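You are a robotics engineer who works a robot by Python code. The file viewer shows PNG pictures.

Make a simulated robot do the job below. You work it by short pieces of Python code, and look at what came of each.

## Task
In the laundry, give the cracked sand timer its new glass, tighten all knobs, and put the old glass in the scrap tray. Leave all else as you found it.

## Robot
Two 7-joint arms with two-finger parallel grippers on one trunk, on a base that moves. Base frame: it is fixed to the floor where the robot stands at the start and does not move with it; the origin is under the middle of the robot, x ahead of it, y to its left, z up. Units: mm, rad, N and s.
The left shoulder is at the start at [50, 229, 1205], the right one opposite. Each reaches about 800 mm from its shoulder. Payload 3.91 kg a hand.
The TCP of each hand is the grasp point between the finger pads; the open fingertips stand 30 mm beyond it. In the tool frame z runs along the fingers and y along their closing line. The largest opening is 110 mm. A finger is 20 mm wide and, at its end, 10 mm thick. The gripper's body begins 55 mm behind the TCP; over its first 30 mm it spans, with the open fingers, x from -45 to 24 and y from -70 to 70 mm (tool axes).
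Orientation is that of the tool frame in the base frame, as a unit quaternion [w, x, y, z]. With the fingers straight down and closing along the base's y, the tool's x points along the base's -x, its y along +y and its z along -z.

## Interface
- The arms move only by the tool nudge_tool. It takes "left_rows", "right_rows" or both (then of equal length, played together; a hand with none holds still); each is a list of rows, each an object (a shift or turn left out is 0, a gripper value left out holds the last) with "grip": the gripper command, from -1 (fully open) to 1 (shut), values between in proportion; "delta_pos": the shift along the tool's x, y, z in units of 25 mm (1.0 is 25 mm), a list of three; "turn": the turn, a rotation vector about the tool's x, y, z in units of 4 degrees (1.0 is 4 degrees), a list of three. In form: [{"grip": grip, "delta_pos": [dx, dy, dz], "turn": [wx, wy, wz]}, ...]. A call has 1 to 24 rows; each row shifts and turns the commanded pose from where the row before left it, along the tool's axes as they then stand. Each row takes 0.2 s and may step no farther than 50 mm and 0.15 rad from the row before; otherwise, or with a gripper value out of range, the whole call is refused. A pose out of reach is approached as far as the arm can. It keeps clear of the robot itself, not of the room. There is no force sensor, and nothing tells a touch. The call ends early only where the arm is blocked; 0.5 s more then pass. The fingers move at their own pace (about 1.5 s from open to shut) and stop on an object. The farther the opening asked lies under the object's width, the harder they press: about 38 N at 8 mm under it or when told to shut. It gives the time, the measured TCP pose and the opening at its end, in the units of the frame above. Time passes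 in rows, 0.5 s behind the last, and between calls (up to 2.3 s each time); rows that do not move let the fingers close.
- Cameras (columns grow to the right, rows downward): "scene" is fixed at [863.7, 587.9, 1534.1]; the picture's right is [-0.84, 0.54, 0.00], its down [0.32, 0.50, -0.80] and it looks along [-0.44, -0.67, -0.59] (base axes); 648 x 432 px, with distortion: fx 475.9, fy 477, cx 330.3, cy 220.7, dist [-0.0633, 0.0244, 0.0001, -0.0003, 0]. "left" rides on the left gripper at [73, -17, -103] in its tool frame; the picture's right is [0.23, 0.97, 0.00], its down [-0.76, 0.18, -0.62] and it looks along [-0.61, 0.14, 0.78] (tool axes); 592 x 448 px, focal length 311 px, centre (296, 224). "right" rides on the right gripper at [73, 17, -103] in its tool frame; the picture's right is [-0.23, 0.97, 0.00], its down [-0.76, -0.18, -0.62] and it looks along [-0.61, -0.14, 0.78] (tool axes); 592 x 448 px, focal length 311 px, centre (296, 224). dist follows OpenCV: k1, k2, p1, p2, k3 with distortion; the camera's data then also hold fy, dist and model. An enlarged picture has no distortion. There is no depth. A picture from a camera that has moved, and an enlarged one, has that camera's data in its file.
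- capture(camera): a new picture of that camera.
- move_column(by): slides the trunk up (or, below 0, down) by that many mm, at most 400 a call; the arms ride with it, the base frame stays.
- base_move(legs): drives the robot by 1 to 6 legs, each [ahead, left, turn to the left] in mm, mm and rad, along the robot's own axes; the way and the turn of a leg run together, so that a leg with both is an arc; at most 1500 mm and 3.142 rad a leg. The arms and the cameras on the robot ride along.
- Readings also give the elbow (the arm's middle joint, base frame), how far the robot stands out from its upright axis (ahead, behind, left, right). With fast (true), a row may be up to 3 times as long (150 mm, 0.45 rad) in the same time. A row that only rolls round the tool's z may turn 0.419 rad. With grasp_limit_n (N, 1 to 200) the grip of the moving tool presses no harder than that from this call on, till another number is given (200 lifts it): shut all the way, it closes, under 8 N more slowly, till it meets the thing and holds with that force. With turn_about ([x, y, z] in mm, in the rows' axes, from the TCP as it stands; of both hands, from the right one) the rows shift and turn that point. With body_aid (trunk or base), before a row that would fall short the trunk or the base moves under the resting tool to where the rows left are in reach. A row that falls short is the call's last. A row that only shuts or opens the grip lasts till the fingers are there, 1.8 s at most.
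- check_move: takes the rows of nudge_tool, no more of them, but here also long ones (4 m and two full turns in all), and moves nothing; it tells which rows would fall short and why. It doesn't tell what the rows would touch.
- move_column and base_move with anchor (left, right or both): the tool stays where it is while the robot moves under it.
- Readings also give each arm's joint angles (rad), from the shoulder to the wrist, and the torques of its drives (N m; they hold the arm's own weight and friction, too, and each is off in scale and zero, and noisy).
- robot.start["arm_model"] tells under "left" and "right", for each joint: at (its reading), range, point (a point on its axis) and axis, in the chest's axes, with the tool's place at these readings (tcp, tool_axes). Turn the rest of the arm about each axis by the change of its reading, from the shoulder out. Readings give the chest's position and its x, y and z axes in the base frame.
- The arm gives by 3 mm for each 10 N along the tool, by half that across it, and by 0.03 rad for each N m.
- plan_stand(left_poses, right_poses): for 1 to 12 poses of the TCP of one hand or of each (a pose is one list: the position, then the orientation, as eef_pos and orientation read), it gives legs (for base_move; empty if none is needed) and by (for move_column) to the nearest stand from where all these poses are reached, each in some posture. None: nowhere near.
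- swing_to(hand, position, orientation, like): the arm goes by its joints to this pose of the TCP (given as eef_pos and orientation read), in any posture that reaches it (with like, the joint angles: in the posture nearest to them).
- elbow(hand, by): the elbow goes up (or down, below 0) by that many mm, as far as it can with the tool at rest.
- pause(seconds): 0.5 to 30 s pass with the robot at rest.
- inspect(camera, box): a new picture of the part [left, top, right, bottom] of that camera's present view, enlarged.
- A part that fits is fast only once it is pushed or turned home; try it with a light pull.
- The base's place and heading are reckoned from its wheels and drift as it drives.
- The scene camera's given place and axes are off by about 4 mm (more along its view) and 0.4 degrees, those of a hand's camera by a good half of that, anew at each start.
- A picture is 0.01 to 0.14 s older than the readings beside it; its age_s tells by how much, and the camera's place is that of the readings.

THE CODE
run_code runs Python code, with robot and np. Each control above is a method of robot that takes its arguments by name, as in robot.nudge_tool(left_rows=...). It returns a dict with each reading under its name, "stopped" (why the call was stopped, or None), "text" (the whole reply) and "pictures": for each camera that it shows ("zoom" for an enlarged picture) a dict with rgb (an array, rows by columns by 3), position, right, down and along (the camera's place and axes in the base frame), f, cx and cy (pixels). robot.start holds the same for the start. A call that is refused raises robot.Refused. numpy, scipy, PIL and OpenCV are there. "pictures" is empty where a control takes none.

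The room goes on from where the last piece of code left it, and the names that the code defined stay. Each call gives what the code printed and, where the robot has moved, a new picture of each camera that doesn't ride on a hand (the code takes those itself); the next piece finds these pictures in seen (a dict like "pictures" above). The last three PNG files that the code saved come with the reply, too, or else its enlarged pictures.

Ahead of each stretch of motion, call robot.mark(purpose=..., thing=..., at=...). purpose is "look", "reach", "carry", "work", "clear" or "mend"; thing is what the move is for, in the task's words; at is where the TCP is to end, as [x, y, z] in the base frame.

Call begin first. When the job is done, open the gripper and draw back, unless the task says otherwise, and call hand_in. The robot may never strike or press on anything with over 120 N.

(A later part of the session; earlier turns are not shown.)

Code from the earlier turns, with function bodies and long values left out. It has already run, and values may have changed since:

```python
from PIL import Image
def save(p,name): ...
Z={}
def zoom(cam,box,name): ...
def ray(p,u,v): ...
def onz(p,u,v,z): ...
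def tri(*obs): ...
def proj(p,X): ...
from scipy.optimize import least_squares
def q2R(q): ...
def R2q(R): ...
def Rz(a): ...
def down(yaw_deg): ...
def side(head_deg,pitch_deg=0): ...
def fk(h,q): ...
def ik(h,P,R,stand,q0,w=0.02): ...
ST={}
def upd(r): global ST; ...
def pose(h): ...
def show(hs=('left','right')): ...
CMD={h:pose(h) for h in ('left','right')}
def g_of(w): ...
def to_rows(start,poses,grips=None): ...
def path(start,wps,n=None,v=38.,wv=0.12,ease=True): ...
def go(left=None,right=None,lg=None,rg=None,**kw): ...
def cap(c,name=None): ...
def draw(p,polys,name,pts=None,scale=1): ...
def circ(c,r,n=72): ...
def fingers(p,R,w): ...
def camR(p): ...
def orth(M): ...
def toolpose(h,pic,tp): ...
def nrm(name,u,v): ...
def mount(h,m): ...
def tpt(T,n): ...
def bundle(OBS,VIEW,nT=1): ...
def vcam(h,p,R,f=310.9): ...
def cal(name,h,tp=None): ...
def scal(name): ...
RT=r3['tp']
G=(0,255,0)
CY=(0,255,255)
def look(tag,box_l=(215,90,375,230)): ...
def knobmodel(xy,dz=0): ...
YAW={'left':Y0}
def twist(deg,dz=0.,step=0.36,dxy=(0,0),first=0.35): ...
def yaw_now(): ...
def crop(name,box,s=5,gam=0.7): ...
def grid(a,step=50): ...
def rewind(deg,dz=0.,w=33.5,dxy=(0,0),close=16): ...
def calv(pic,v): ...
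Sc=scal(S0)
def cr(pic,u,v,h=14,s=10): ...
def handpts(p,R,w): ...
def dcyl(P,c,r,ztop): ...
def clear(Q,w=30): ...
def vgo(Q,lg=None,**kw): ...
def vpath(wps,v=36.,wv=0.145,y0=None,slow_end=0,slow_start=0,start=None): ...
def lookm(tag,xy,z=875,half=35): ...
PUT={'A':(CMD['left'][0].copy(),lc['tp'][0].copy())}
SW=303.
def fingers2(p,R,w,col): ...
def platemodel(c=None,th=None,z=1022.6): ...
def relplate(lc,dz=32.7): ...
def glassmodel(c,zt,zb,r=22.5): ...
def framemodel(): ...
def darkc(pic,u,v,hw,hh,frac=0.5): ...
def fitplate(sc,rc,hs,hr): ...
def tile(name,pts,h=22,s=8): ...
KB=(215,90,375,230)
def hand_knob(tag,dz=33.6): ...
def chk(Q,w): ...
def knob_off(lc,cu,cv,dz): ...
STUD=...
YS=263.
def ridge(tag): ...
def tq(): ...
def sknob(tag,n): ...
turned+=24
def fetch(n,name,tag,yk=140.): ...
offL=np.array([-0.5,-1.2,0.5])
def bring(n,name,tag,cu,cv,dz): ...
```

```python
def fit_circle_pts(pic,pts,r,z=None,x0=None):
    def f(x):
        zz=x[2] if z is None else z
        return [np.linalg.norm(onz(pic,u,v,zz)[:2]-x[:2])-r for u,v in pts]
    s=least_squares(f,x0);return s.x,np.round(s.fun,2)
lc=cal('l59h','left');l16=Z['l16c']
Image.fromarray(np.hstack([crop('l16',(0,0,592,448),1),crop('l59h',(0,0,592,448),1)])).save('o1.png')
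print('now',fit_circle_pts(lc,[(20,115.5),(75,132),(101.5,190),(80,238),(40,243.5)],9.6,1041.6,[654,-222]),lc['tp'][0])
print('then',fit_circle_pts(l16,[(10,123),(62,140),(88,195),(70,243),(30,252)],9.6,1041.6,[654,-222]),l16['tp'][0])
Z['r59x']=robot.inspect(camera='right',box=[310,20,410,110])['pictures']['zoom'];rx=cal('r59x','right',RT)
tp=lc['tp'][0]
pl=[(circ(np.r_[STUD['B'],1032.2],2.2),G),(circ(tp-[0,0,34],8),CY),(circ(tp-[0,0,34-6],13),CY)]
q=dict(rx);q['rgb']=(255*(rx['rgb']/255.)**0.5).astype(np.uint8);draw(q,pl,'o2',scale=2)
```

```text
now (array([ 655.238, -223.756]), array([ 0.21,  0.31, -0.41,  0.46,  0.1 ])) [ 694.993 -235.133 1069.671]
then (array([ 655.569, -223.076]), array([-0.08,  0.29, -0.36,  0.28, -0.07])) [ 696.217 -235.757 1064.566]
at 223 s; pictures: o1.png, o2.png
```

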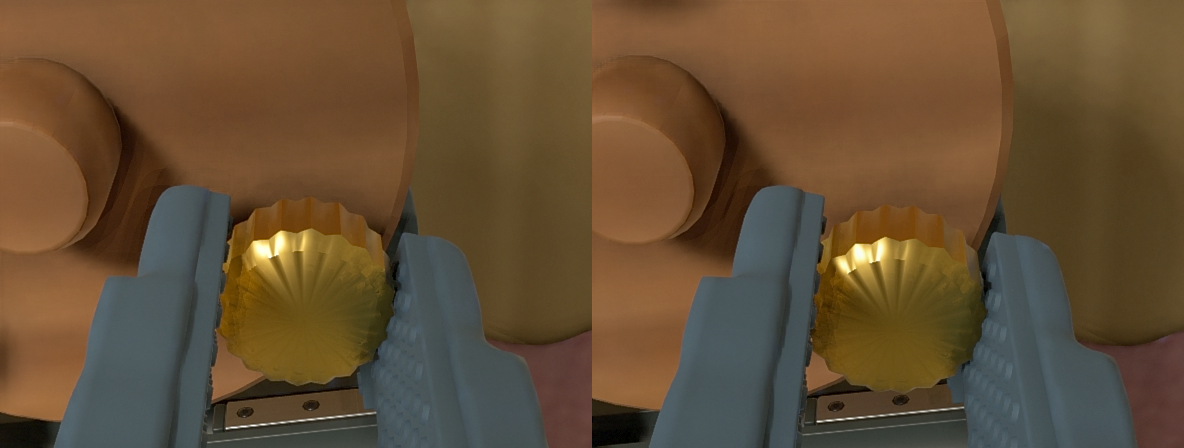

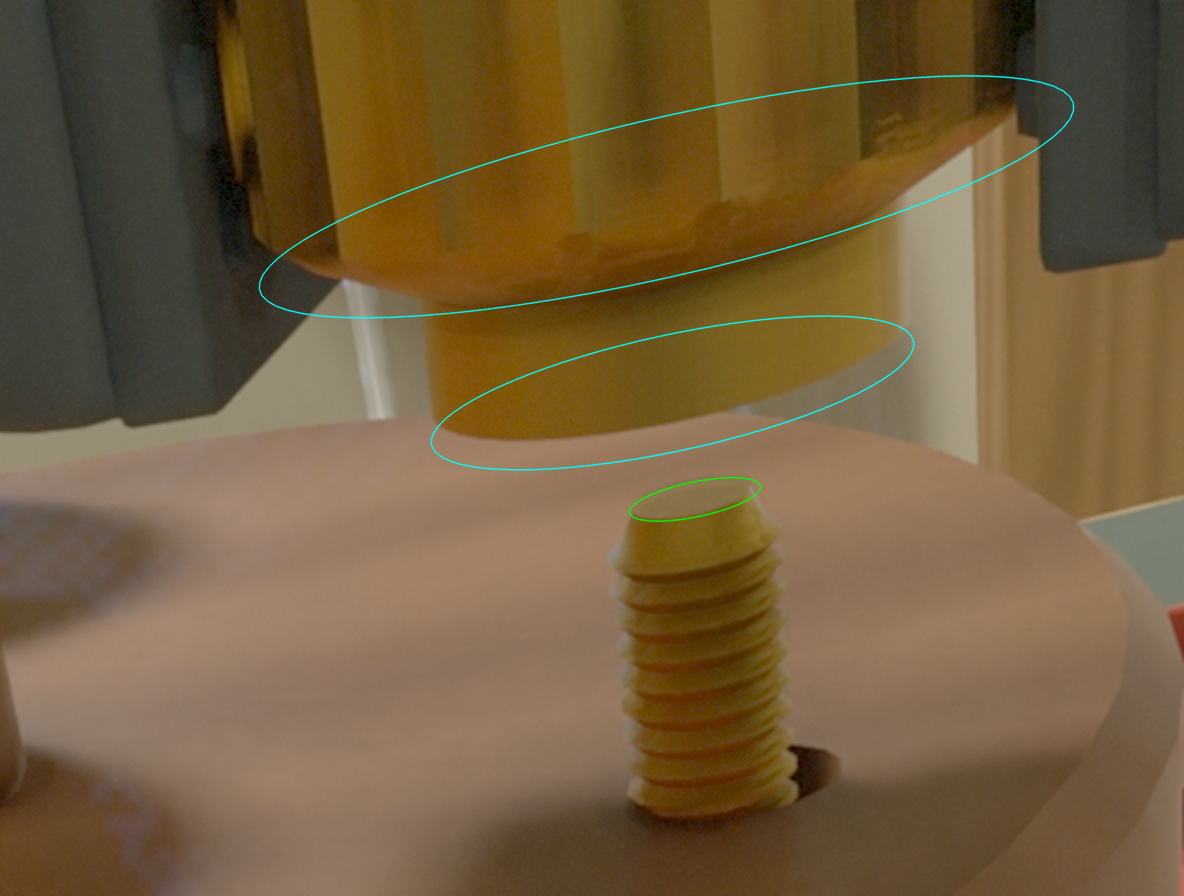

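```python
p,R=CMD['left'];p=p+[0.6,-1.1,0]
r=go(left=[(p-[0,0,z],R) for z in (1.5,4,6.5,9,10.8,11.8)])
lc,rc,sc=look('60');show(['left'])
Image.fromarray(grid(np.hstack([crop(n,(395,10,592,215),2) for n in ('r12','r15','r60')]),20)).save('o1.png')
```

```text
left err [-1.547  0.864  0.3  ] [0.0043, 0.0012, 0.0005] open 24.3 q7 2.655 tq7 -0.04
left pose est - cmd [-0.994 -0.097  0.569]  right read [ 661.1 -256.5  988.8] 86.5 [-0.553, 0.44, 0.554, 0.439]
left t 224.1 [ 695.2 -234.6 1058.5] z [-0.001, 0.004, -1.0] x [0.121, 0.993, 0.004] open 24.3 
   q [ 1.869 -0.099 -1.857  1.185 -1.173  1.407  2.655] tq [12.21  1.68  4.94 -2.62  0.03 -0.08 -0.04]
at 224 s; pictures: scene, o1.png
```

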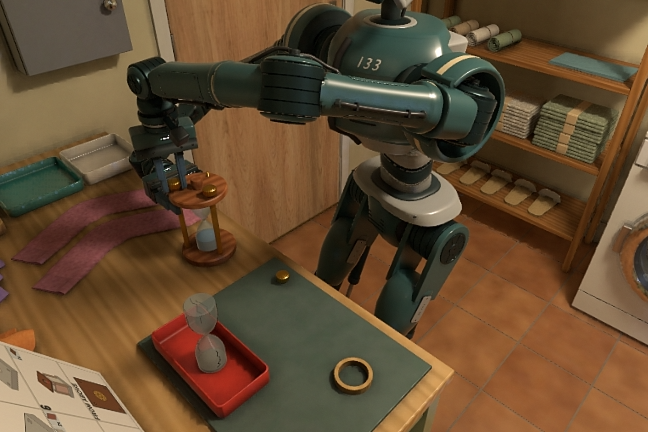

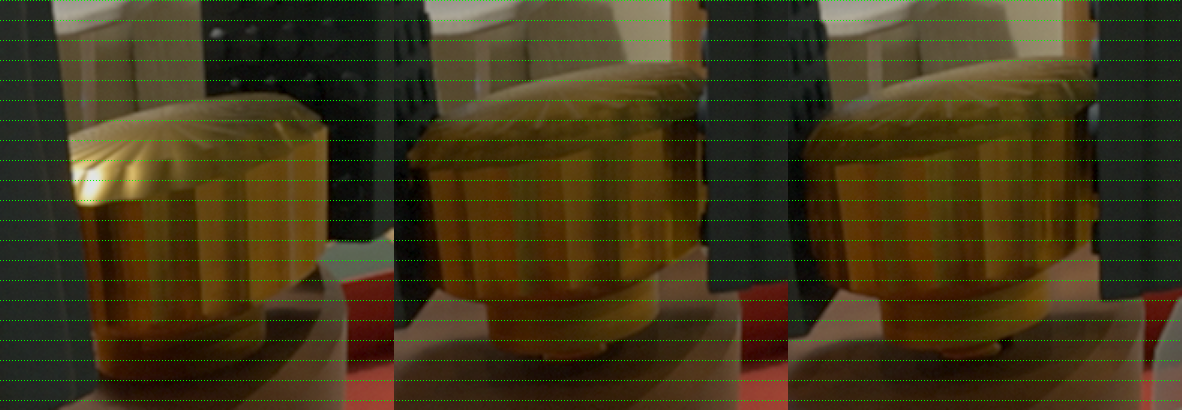

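```python
robot.mark(purpose='work',thing='tighten second knob',at=(CMD['left'][0]-[0,0,3]).tolist())
def start_stroke(press):
    ps=twist(-SW,-0.9);ps=[(p-[0,0,press*min(1,(i+1)/2)],R) for i,(p,R) in enumerate(ps)]
    return go(left=ps)
r=start_stroke(0.7)
lc,rc,sc=look('61');show(['left'])
Image.fromarray(grid(np.hstack([crop(n,(395,10,592,215),2) for n in ('r12','r60','r61')]),20)).save('o1.png')
```

```text
left err [-0.347 -0.836  1.2  ] [0.0, 0.0, 0.0002] open 24.3 q7 -2.583 tq7 -0.04
left pose est - cmd [-0.483 -0.983  1.192]  right read [ 661.  -256.4  988.8] 86.5 [-0.553, 0.441, 0.554, 0.44]
left t 227.7 [ 696.4 -236.3 1057.8] z [0.0, 0.0, -1.0] x [-0.766, 0.643, 0.0] open 24.3 
   q [ 1.67  -0.07  -1.571  1.185 -1.473  1.604 -2.583] tq [11.29  0.51  4.61 -0.57 -0.11 -0.1  -0.04]
at 228 s; pictures: scene, o1.png
```

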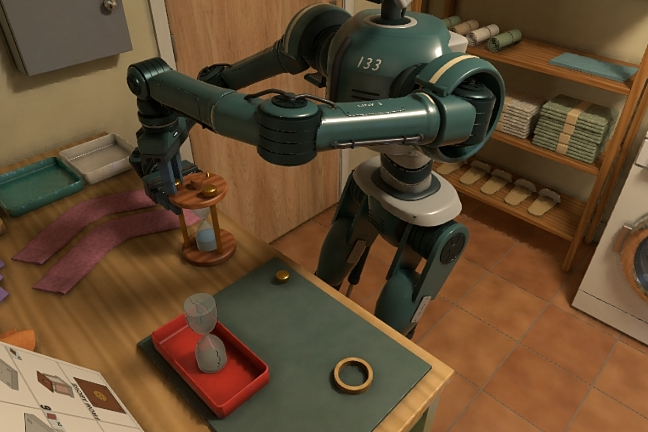

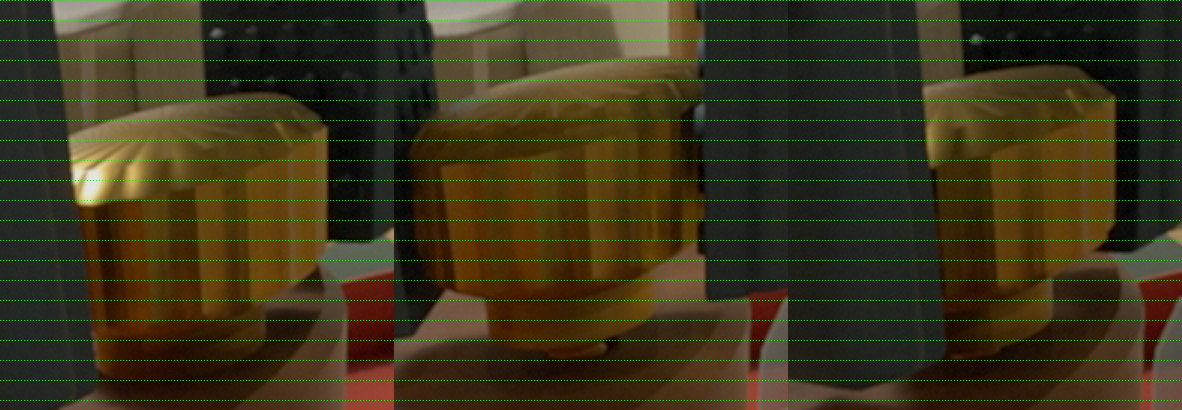

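```python
r=rewind(SW,0.6,dxy=(-0.2,0.2))
r=go(left=twist(-SW,-0.85));look('62')
r=rewind(SW,0.0)
r=go(left=twist(-SW,-0.85));look('63')
r=rewind(SW,0.2);ridge('b0')
def final(deg):
    p,R=CMD['left'];a=[]
    x=0;steps=[7,15]+[20]*20
    for s_ in steps:
        if x+s_>160: break
        x+=s_;a.append(x)
    n=int(np.ceil((deg-x)/12.));a+=list(x+(deg-x)*np.arange(1,n+1)/n)
    return [(p-[0,0,0.55*min(1,t/180)],Rz(-np.radians(t))@R) for t in a]
r=go(left=final(230));turned=230;ridge('b1');sknob('b1','B');lc,rc,sc=look('64')
def rknob(tag,box): Z['w'+tag]=robot.inspect(camera='right',box=box)['pictures']['zoom']
rknob('b1',[320,25,420,115])
print(tq(),ST['right_orientation'])
Image.fromarray(grid(np.hstack([crop(n,(395,10,592,215),2) for n in ('r12','r63','r64')]),20)).save('o1.png')
Image.fromarray(np.hstack([crop('k'+n,(100,0,490,448),1) for n in ('b0','b1')])).save('o2.png')
```

```text
left err [-1.747 -0.836 -1.   ] [0.0013, -0.0015, 0.0062] open 25.4 q7 2.66 tq7 -0.03
  left err [-0.447 -0.636 -1.45 ] [0.0005, -0.0044, -0.0016] open 24.7 q7 -2.583 tq7 -0.01
left pose est - cmd [-0.17  -1.502 -1.496]  right read [ 661.  -256.4  988.8] 86.5 [0.553, -0.44, -0.553, -0.441]
  left err [-0.847 -0.536 -1.95 ] [0.0013, -0.0015, 0.0047] open 24.7 q7 2.667 tq7 -0.03
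  left err [ 1.053 -1.036 -3.   ] [0.0012, -0.0026, 0.0021] open 24.7 q7 -2.578 tq7 -0.01
left pose est - cmd [ 0.323 -1.316 -2.628]  right read [ 661.1 -256.4  988.8] 86.5 [0.553, -0.441, -0.553, -0.44]
  left err [ 0.753 -1.136 -3.4  ] [-0.0003, -0.0056, 0.0062] open 25.0 q7 2.669 tq7 0.03
  left err [ 1.353 -0.736 -2.95 ] [0.0006, -0.0019, 0.0144] open 25.0 q7 -1.3 tq7 -0.37
left pose est - cmd [ 0.679 -1.197 -3.157]  right read [ 660.8 -256.4  988.8] 86.5 [0.552, -0.442, -0.551, -0.442]
-0.37 [0.552, -0.442, -0.551, -0.442]
at 251 s; pictures: scene, o1.png, o2.png
```

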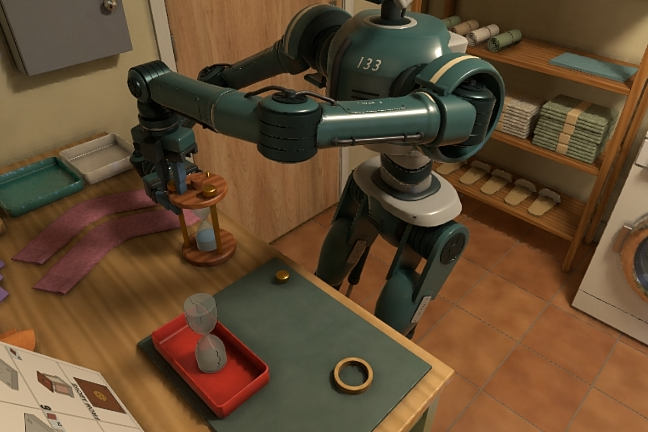

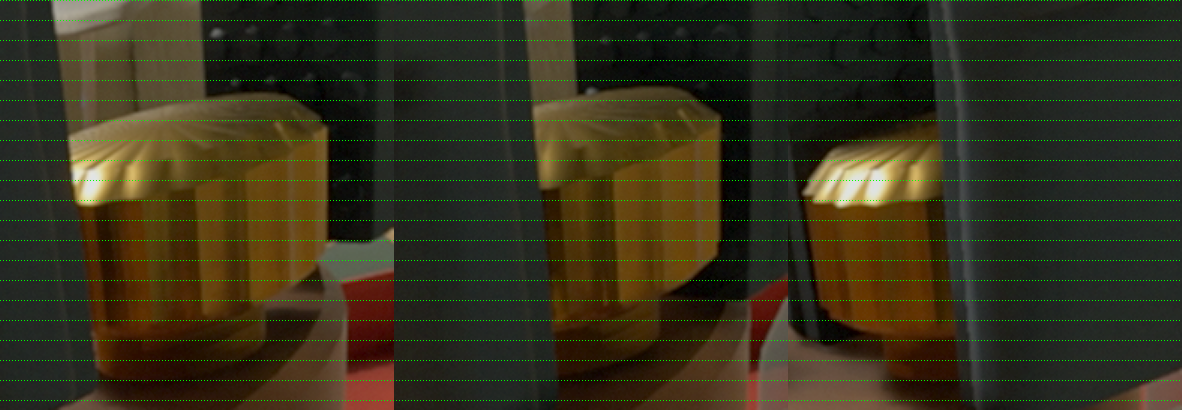

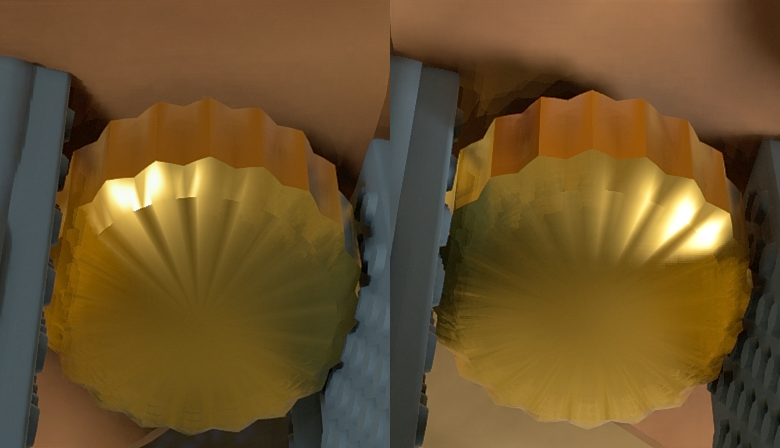

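```python
print(pose('left')[0])
r=go(left=twist(-27,2.2,step=0.2));turned+=27;ridge('b2');sknob('b2','B');rknob('b2',[320,25,420,115]);print(turned,tq(),ST['right_orientation'],pose('left')[0])
YAW['left']=YS-turned
Image.fromarray(np.hstack([crop('k'+n,(100,0,490,448),1) for n in ('b1','b2')])).save('o1.png')
Image.fromarray(np.vstack([crop('q'+n,(120,90,530,360),2) for n in ('b1','b2')])).save('o2.png')
Image.fromarray(np.hstack([crop('w'+n,(0,0,592,448),1,0.5) for n in ('b1','b2')])).save('o3.png')
```

```text
[ 697.9 -236.  1052.2]
  left err [ 1.553 -1.036 -4.75 ] [-0.0021, 0.0019, 0.0174] open 24.5 q7 -1.768 tq7 -0.48
257 -0.48 [-0.552, 0.442, 0.552, 0.442] [ 698.1 -236.3 1052.6]
at 253 s; pictures: scene, o1.png, o2.png, o3.png
```

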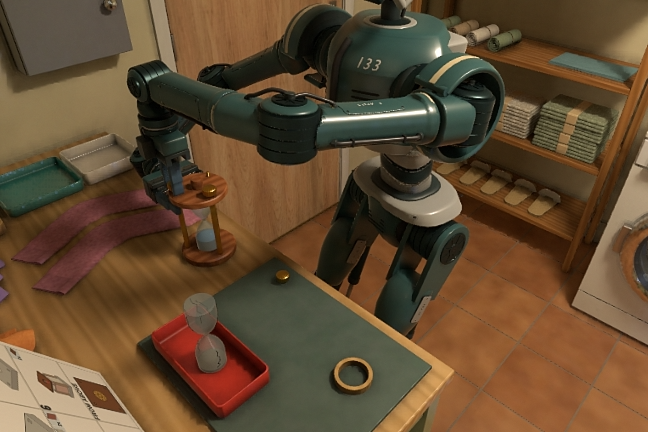

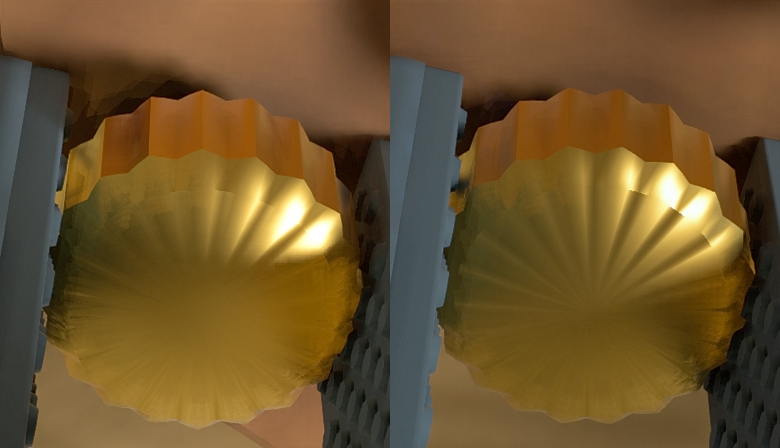

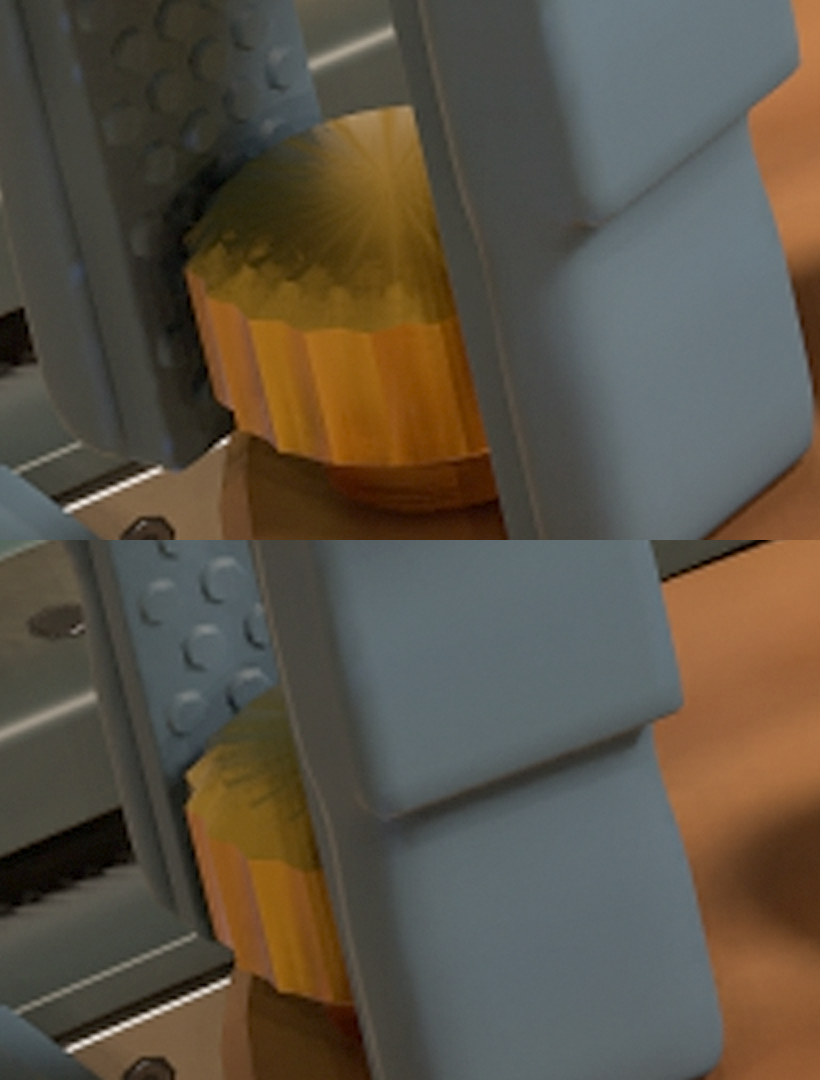

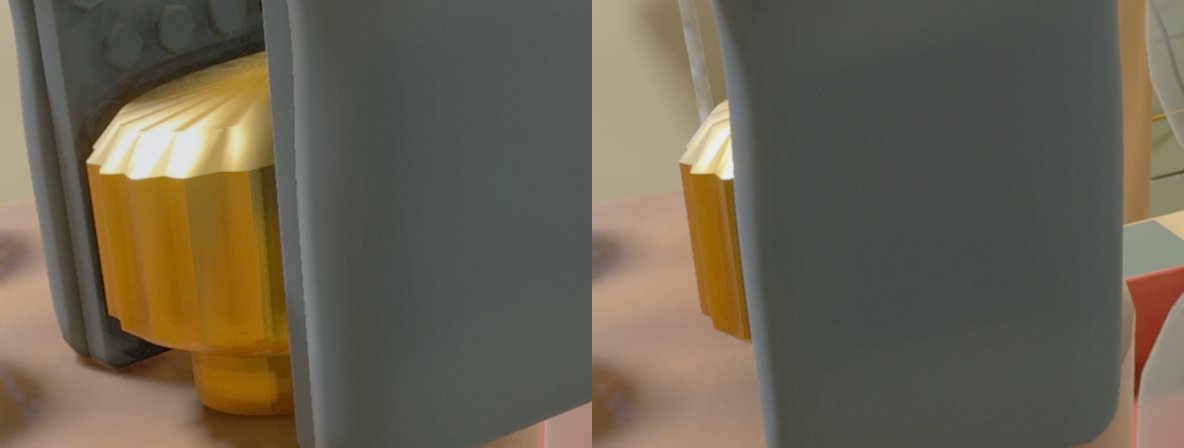

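```python
p,R=CMD['left']
robot.mark(purpose='clear',thing='second knob',at=(p+[0,0,25]).tolist())
go(left=[(p,R)],lg=34)
Z['l65']=robot.inspect(camera='left',box=list(KB))['pictures']['zoom'];lc=cal('l65','left');e=lc['tp'][0]-CMD['left'][0];print(e)
```

```text
left err [-0.347 -1.236 -2.25 ] [-0.0041, 0.0018, 0.0074] open 34.5 q7 -1.78 tq7 -0.01
[-0.899 -1.951 -2.316]
at 254 s; pictures: scene, 395_zoom.png
```

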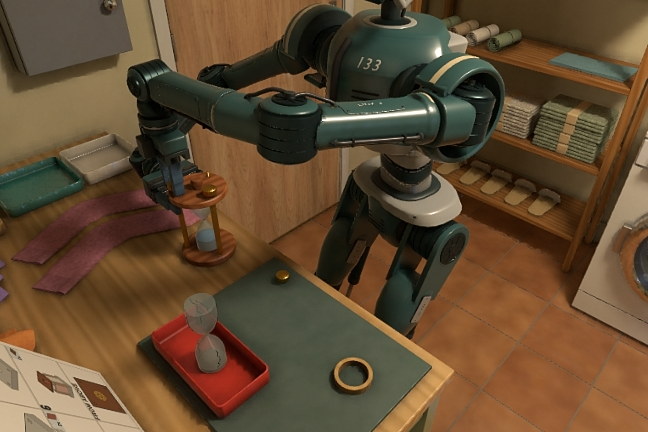

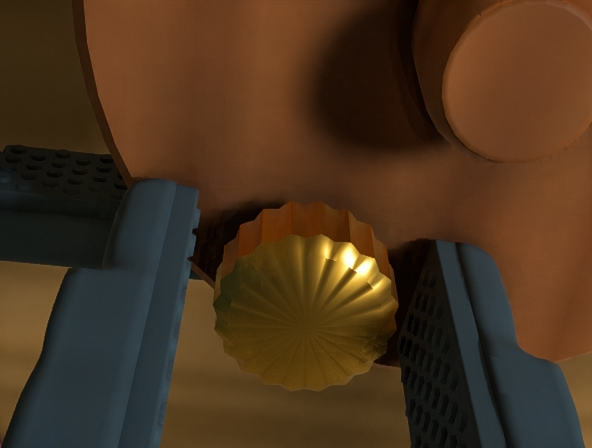

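```python
CMD['left']=(CMD['left'][0]+[0,0,-2.6],CMD['left'][1])
def fetch2(n,name,tag,yk=140.):
    p,R=CMD['left'];y=YAW['left']
    s=PUT[n][1][:2]-offL[:2]
    f=lambda a:y+(yk-y)*a
    Q=vpath([(p[0],p[1],1084,f(.08)),(.7*p[0]+.3*s[0],p[1]+65,1096,f(.35)),(.15*p[0]+.85*s[0],-80,1060,f(.68)),(s[0],s[1]-1,980,f(.9)),(s[0],s[1],922,yk),(s[0],s[1],901.3,yk)],slow_start=2,slow_end=2.2)
    a,b=chk(Q,36);assert min(b)>20 and min(a[3:])>12
    robot.mark(purpose='reach',thing=name,at=Q[-1,:3].tolist())
    vgo(Q,lg=[34,34]+[36]*(len(Q)-2))
    return hand_knob(tag)
lc=fetch2('C','third knob','66')
Z['r66']=robot.inspect(camera='right',box=[110,0,430,225])['pictures']['zoom']
Image.fromarray(grid(np.hstack([Z['r4']['rgb'],Z['r66']['rgb']]),25)).save('o2.png')
```

```text
21 timer [0, 8, 14, 18, 21, 23, 24, 23, 20, 29, 48, 69, 86, 83, 67, 51, 44, 50, 52, 52, 52] old glass [234, 240, 242, 239, 234, 231, 230, 225, 214, 201, 183, 169, 160, 151, 145, 137, 129, 127, 127, 127, 127]
  left err [-2.217 -1.164  0.6  ] [0.0014, 0.0038, 0.0021] open 35.9 q7 0.869 tq7 -0.01
est [566.97  -45.495 902.168] est-cmd [-1.947 -1.559  0.868]
at 258 s; pictures: scene, o1.png, o2.png
```

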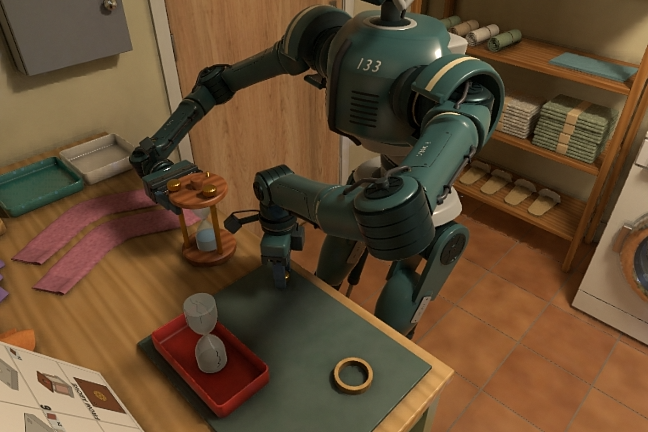

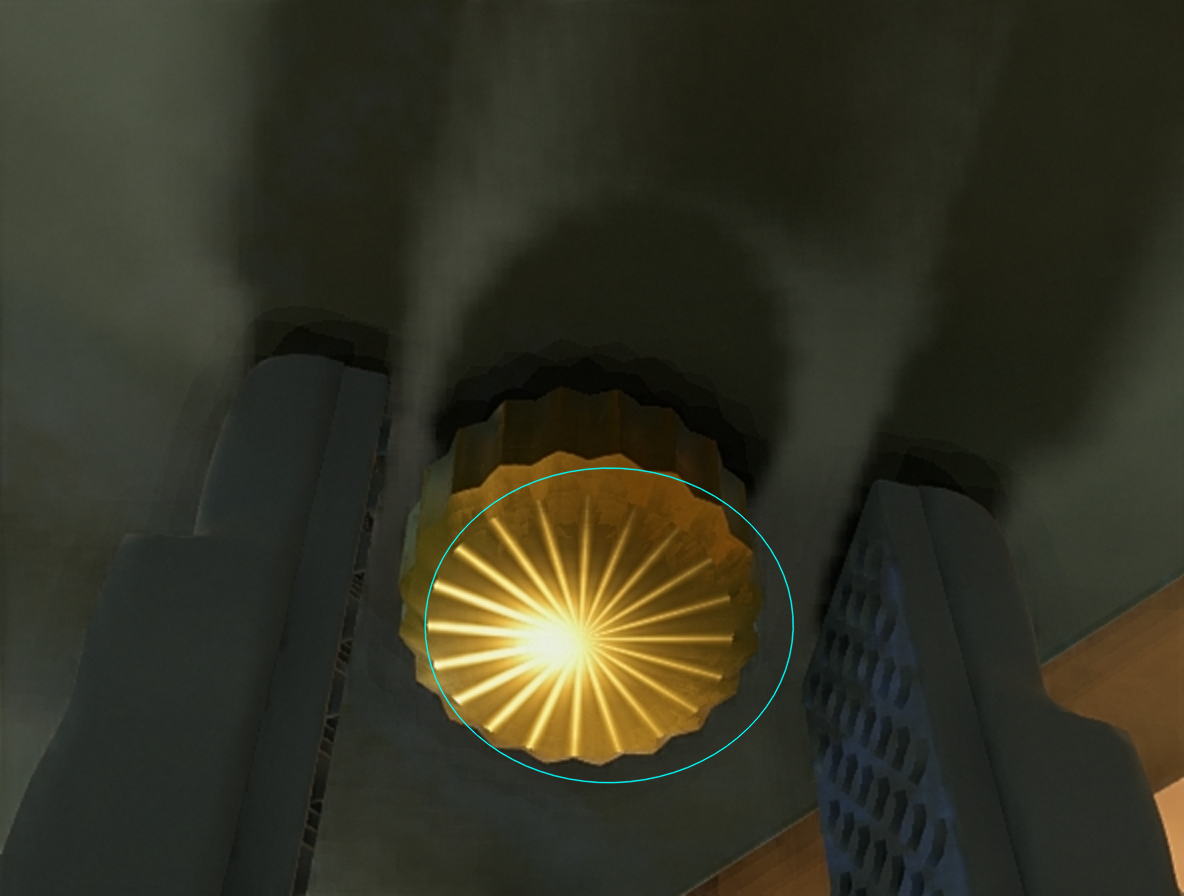

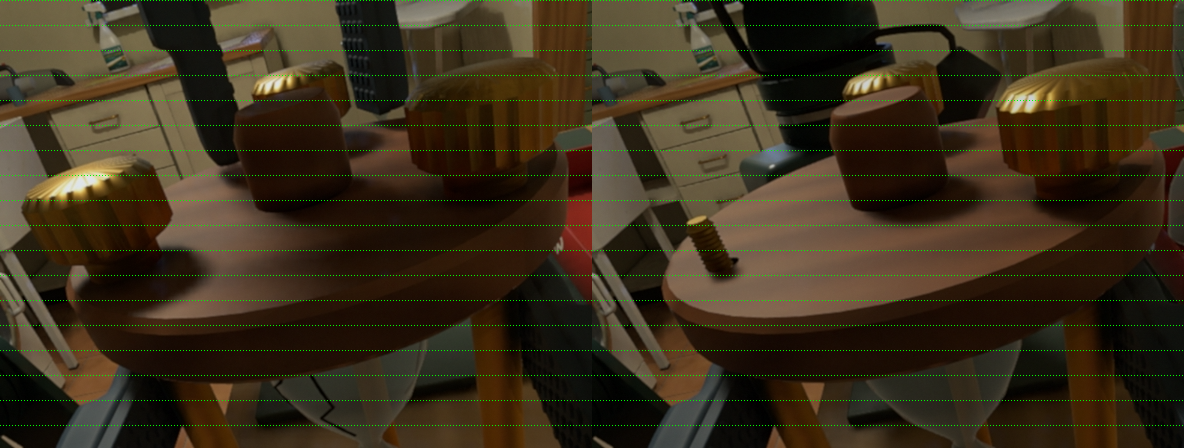

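```python
offL=np.array([-1.0,-0.8,0.5])
lc,rc=bring('C','third knob','66',580.5,608,34.3)
Z['r66x']=robot.inspect(camera='right',box=[120,50,230,150])['pictures']['zoom'];rx=cal('r66x','right',RT)
tp=lc['tp'][0]
pl=[(circ(np.r_[STUD['C'],1032.2],2.2),G),(circ(tp-[0,0,34],8),CY)]
q=dict(rx);q['rgb']=(255*(rx['rgb']/255.)**0.5).astype(np.uint8);draw(q,pl,'o3',scale=2)
```

```text
[ 0.547 -2.234]
  left err [-0.372 -0.423  0.2  ] [-0.0051, -0.0024, 0.0021] open 24.2 q7 0.866 tq7 0.03
19 timer [55, 59, 68, 74, 65, 63, 67, 77, 71, 57, 43, 24, 19, 18, 18, 17, 15, 5, 0] old glass [124, 125, 126, 122, 126, 134, 146, 163, 180, 196, 206, 217, 232, 251, 267, 277, 278, 274, 271]
  left err [-1.581 -0.034 -0.2  ] [-0.0018, -0.007, -0.0023] open 24.1 q7 2.916 tq7 0.02
left pose est - cmd [-1.476 -0.549 -0.222]  right read [ 661.  -256.4  988.8] 86.5 [-0.553, 0.44, 0.554, 0.44]
est [ 621.105 -252.515 1069.778] est-cmd [-1.476 -0.549 -0.222]
at 263 s; pictures: scene, o1.png, o2.png, o3.png
```

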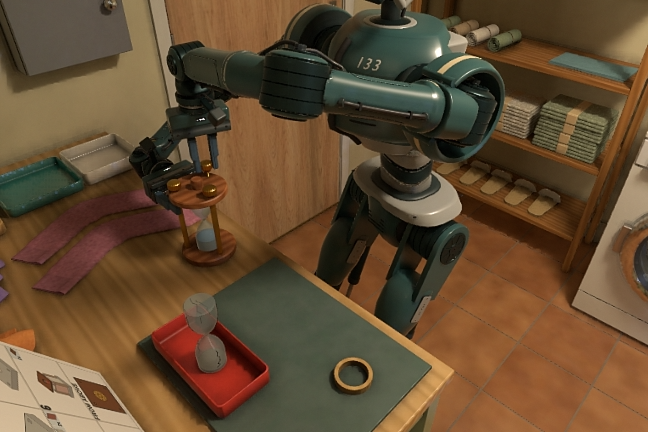

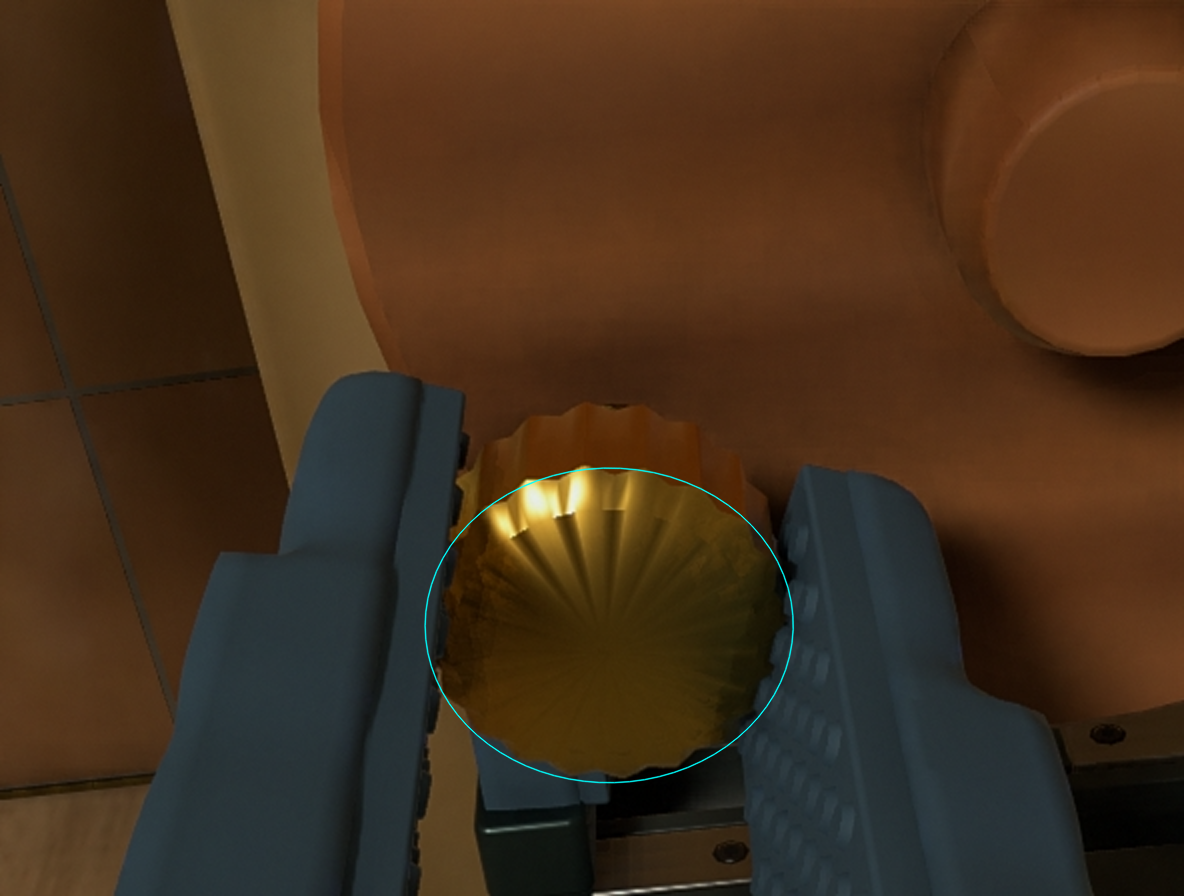

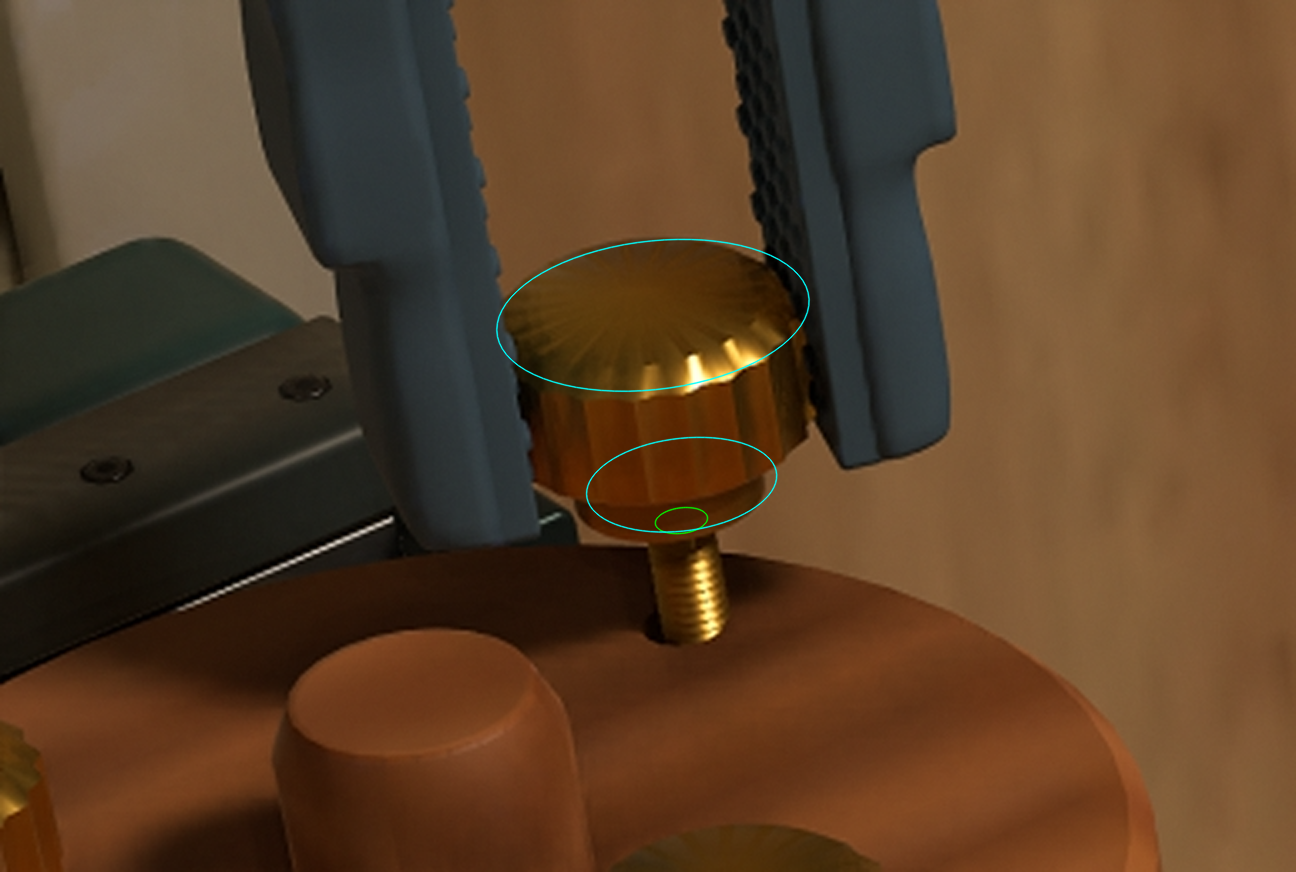

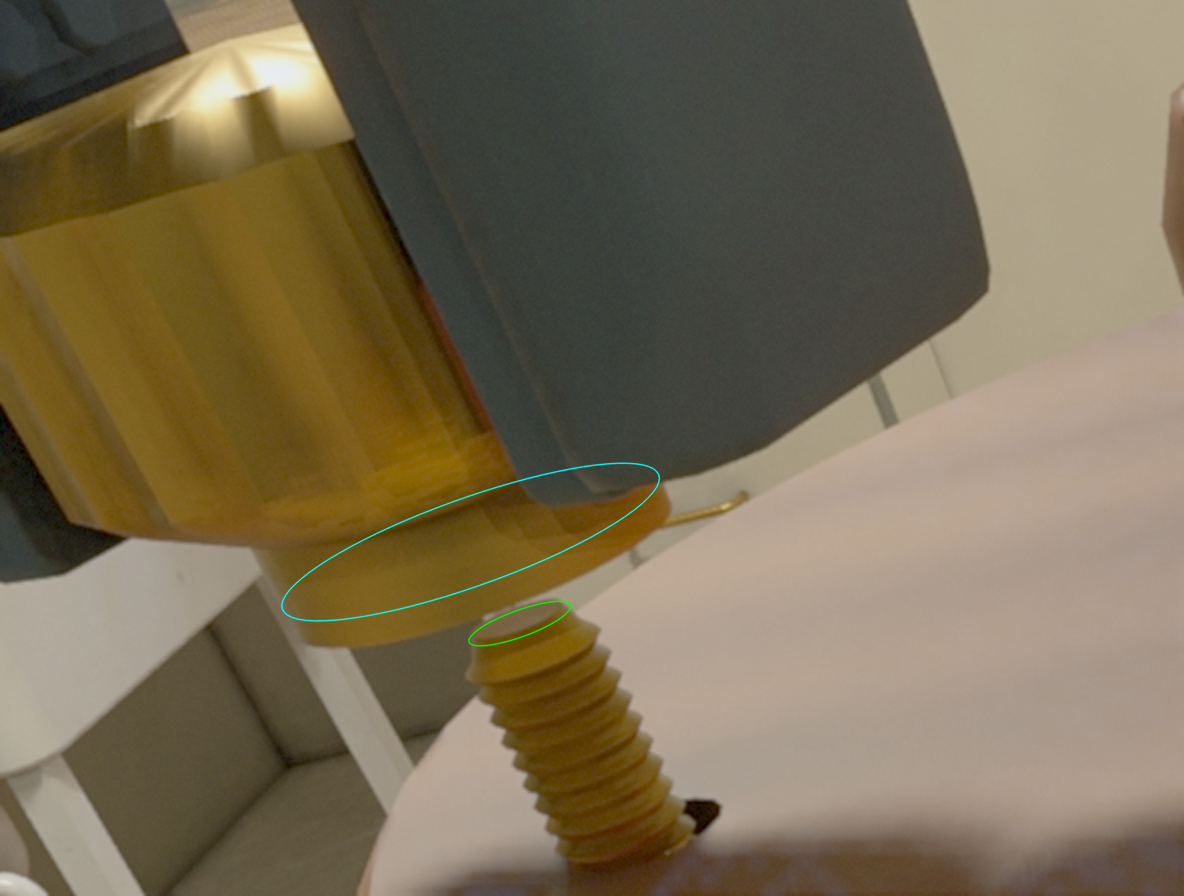

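```python
p,R=CMD['left'];p=p+[-0.1,0.1,0]
r=go(left=[(p-[0,0,z],R) for z in (1.5,4,6.5,8.7,10.3)])
lc,rc,sc=look('67');show(['left'])
Image.fromarray(grid(np.hstack([crop(n,(0,90,197,310),2) for n in ('r19','r22','r67')]),20)).save('o1.png')
```

```text
left err [-1.181  0.166  0.1  ] [0.0026, -0.003, 0.0005] open 24.1 q7 2.918 tq7 -0.05
left pose est - cmd [-0.915 -0.605 -0.138]  right read [ 660.9 -256.6  988.8] 86.5 [0.554, -0.439, -0.554, -0.44]
left t 264.4 [ 621.3 -251.7 1059.8] z [0.003, 0.003, -1.0] x [0.121, 0.993, 0.003] open 24.1 
   q [ 1.88  -0.077 -1.765  1.454 -1.237  1.4    2.918] tq [11.09  2.29  5.61 -2.3   0.12 -0.04 -0.05]
at 264 s; pictures: scene, o1.png
```

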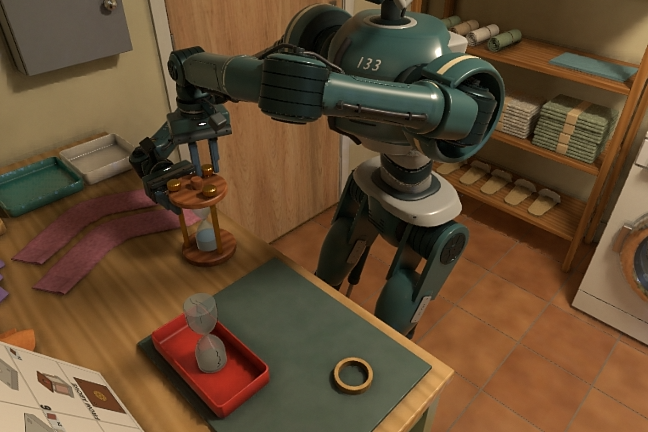

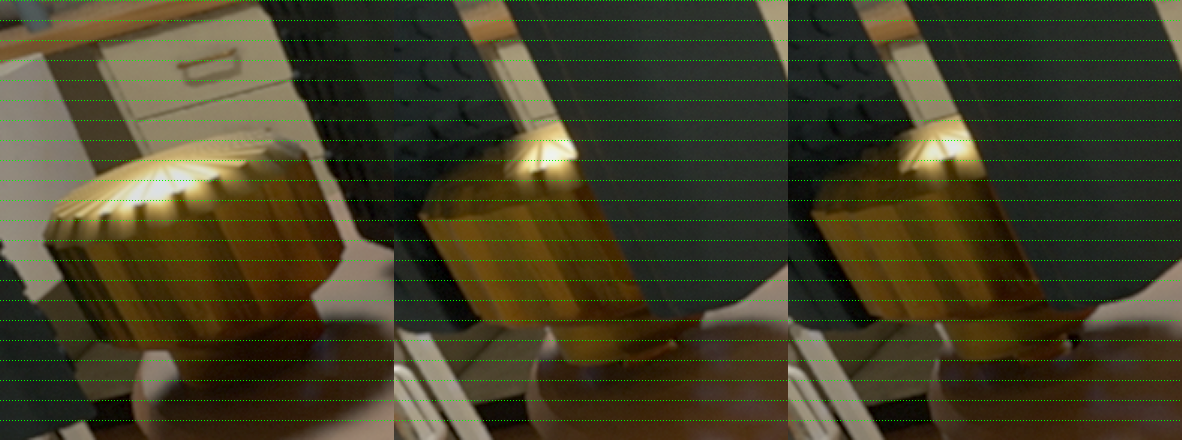

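```python
robot.mark(purpose='work',thing='tighten third knob',at=(CMD['left'][0]-[0,0,3]).tolist())
ps=twist(-313,-0.9);ps=[(p-[0,0,0.6*min(1,(i+1)/2)],R) for i,(p,R) in enumerate(ps)]
r=go(left=ps)
lc,rc,sc=look('68');show(['left'])
Image.fromarray(grid(np.hstack([crop(n,(0,90,197,310),2) for n in ('r19','r67','r68')]),20)).save('o1.png')
```

```text
left err [-1.281 -0.334  1.3  ] [0.0, 0.0, 0.0017] open 24.1 q7 -2.498 tq7 -0.03
left pose est - cmd [-1.642 -0.818  0.614]  right read [ 660.9 -256.5  988.8] 86.5 [-0.553, 0.44, 0.554, 0.44]
left t 268.2 [ 621.2 -252.2 1059.5] z [0.0, 0.0, -1.0] x [-0.644, 0.765, 0.0] open 24.1 
   q [ 1.651 -0.059 -1.518  1.454 -1.494  1.627 -2.498] tq [10.73  2.55  4.94 -0.51 -0.23  0.31 -0.03]
at 268 s; pictures: scene, o1.png
```

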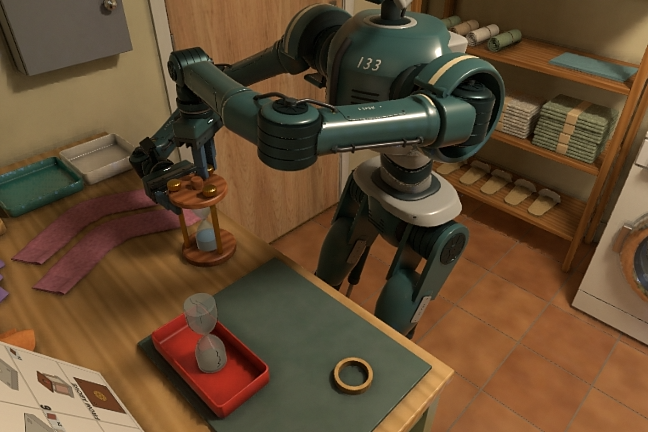

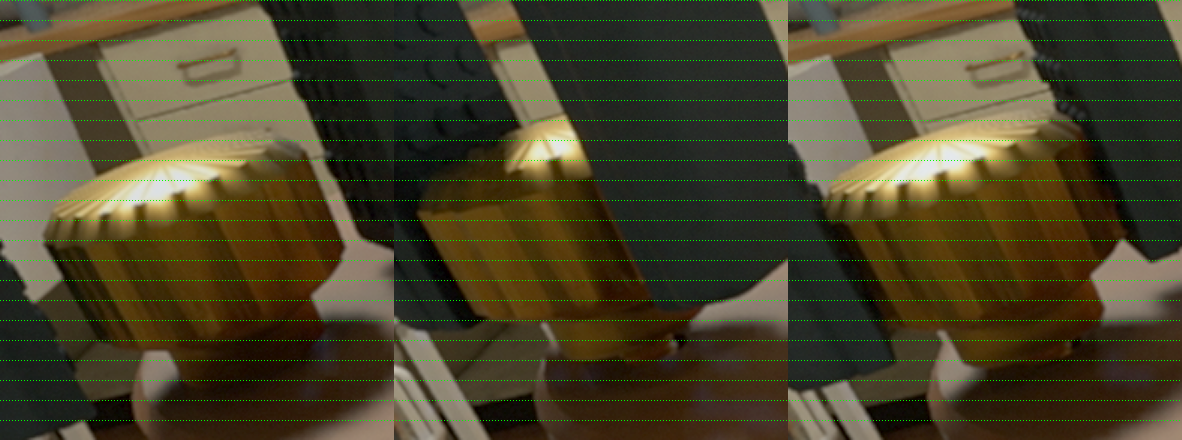

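```python
def regrip(h):
    dz=float(np.clip(1056.8+h-pose('left')[0][2],-0.5,2.5))
    return rewind(SW,dz)
r=rewind(SW,0.5,dxy=(0.3,0));print(pose('left')[0])
r=go(left=twist(-SW,-0.7));print(pose('left')[0])
r=regrip(1.3);print(pose('left')[0])
r=go(left=twist(-SW,-0.7));print(pose('left')[0]);look('69')
r=regrip(0.45);ridge('c0');print(pose('left')[0])
r=go(left=final(220));turned=220;ridge('c1');sknob('c1','C');lc,rc,sc=look('70');rknob('c1',[115,70,215,160])
print(tq(),ST['right_orientation'],pose('left')[0])
Image.fromarray(grid(np.hstack([crop(n,(0,90,197,310),2) for n in ('r19','r69','r70')]),20)).save('o1.png')
Image.fromarray(np.hstack([crop('k'+n,(100,0,490,448),1) for n in ('c0','c1')])).save('o2.png')
```

```text
left err [-1.481 -0.034 -0.1  ] [0.0048, 0.0036, 0.0101] open 25.3 q7 2.756 tq7 0.02
[ 621.3 -251.9 1058.6]
  left err [-1.981 -0.034  0.   ] [0.0017, 0.0036, 0.0035] open 25.0 q7 -2.498 tq7 -0.03
[ 620.8 -251.9 1058. ]
  left err [-1.381 -0.634  1.1  ] [-0.0004, -0.0028, 0.0085] open 24.9 q7 2.763 tq7 -0.05
[ 621.4 -252.5 1059.2]
  left err [-0.881 -0.934  0.2  ] [0.0017, 0.0036, 0.0053] open 24.9 q7 -2.496 tq7 -0.04
[ 621.9 -252.8 1057.6]
left pose est - cmd [-0.76  -1.316  0.366]  right read [ 661.2 -256.7  988.9] 86.5 [0.555, -0.439, -0.554, -0.439]
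  left err [-1.181 -1.034  0.25 ] [-0.002, -0.004, 0.0085] open 24.9 q7 2.759 tq7 0.0
[ 621.6 -252.9 1057.3]
  left err [-1.281 -0.734  0.6  ] [-0.0013, -0.0025, 0.0207] open 25.4 q7 -1.033 tq7 -0.36
left pose est - cmd [-1.736 -0.743  0.185]  right read [ 660.9 -256.3  988.8] 86.5 [0.552, -0.442, -0.552, -0.442]
-0.36 [0.552, -0.442, -0.552, -0.442] [ 621.5 -252.6 1057.1]
at 292 s; pictures: scene, o1.png, o2.png
```

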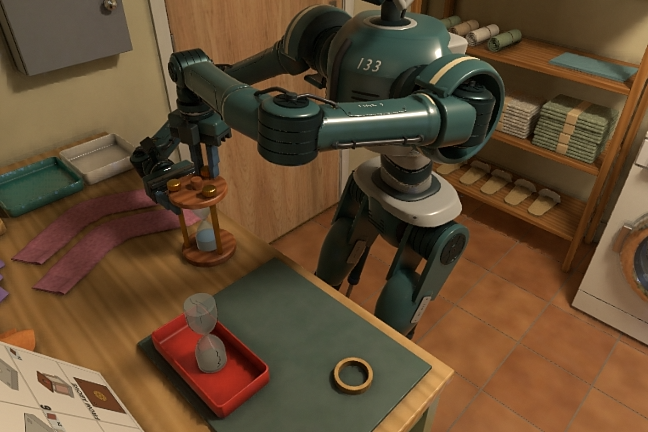

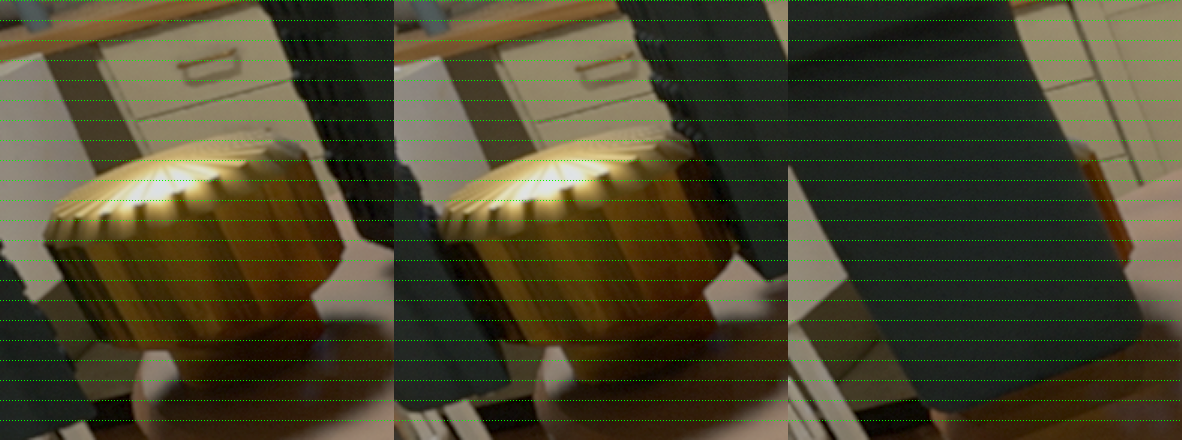

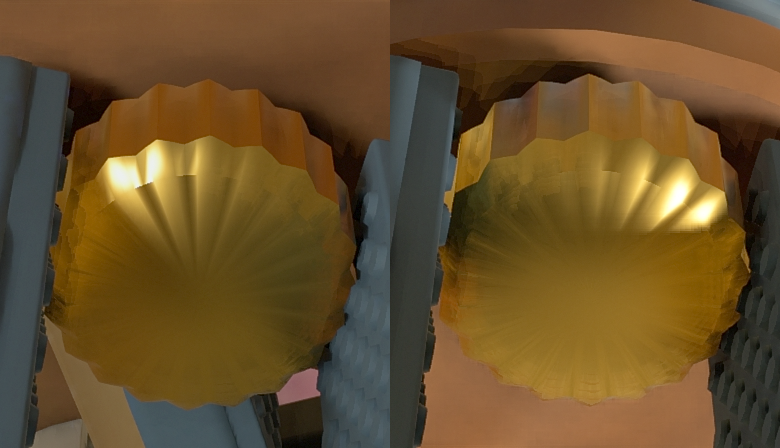

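```python
r=go(left=twist(-27,0,step=0.2));turned+=27;ridge('c2');sknob('c2','C');rknob('c2',[115,70,215,160]);print(turned,tq(),ST['right_orientation'],pose('left')[0])
YAW['left']=253-turned;print(YAW,yaw_now())
Image.fromarray(np.hstack([crop('k'+n,(100,0,490,448),1) for n in ('c1','c2')])).save('o1.png')
Image.fromarray(np.vstack([crop('q'+n,(120,90,530,360),2) for n in ('c1','c2')])).save('o2.png')
Image.fromarray(np.hstack([crop('w'+n,(0,0,592,448),1,0.5) for n in ('c1','c2')])).save('o3.png')
```

```text
left err [-0.781 -0.834  0.7  ] [-0.0039, -0.0022, 0.0234] open 24.7 q7 -1.499 tq7 -0.48
247 -0.48 [0.552, -0.442, -0.552, -0.442] [ 622.  -252.7 1057.2]
{'left': 6} 5.999999999999976
at 293 s; pictures: scene, o1.png, o2.png, o3.png
```

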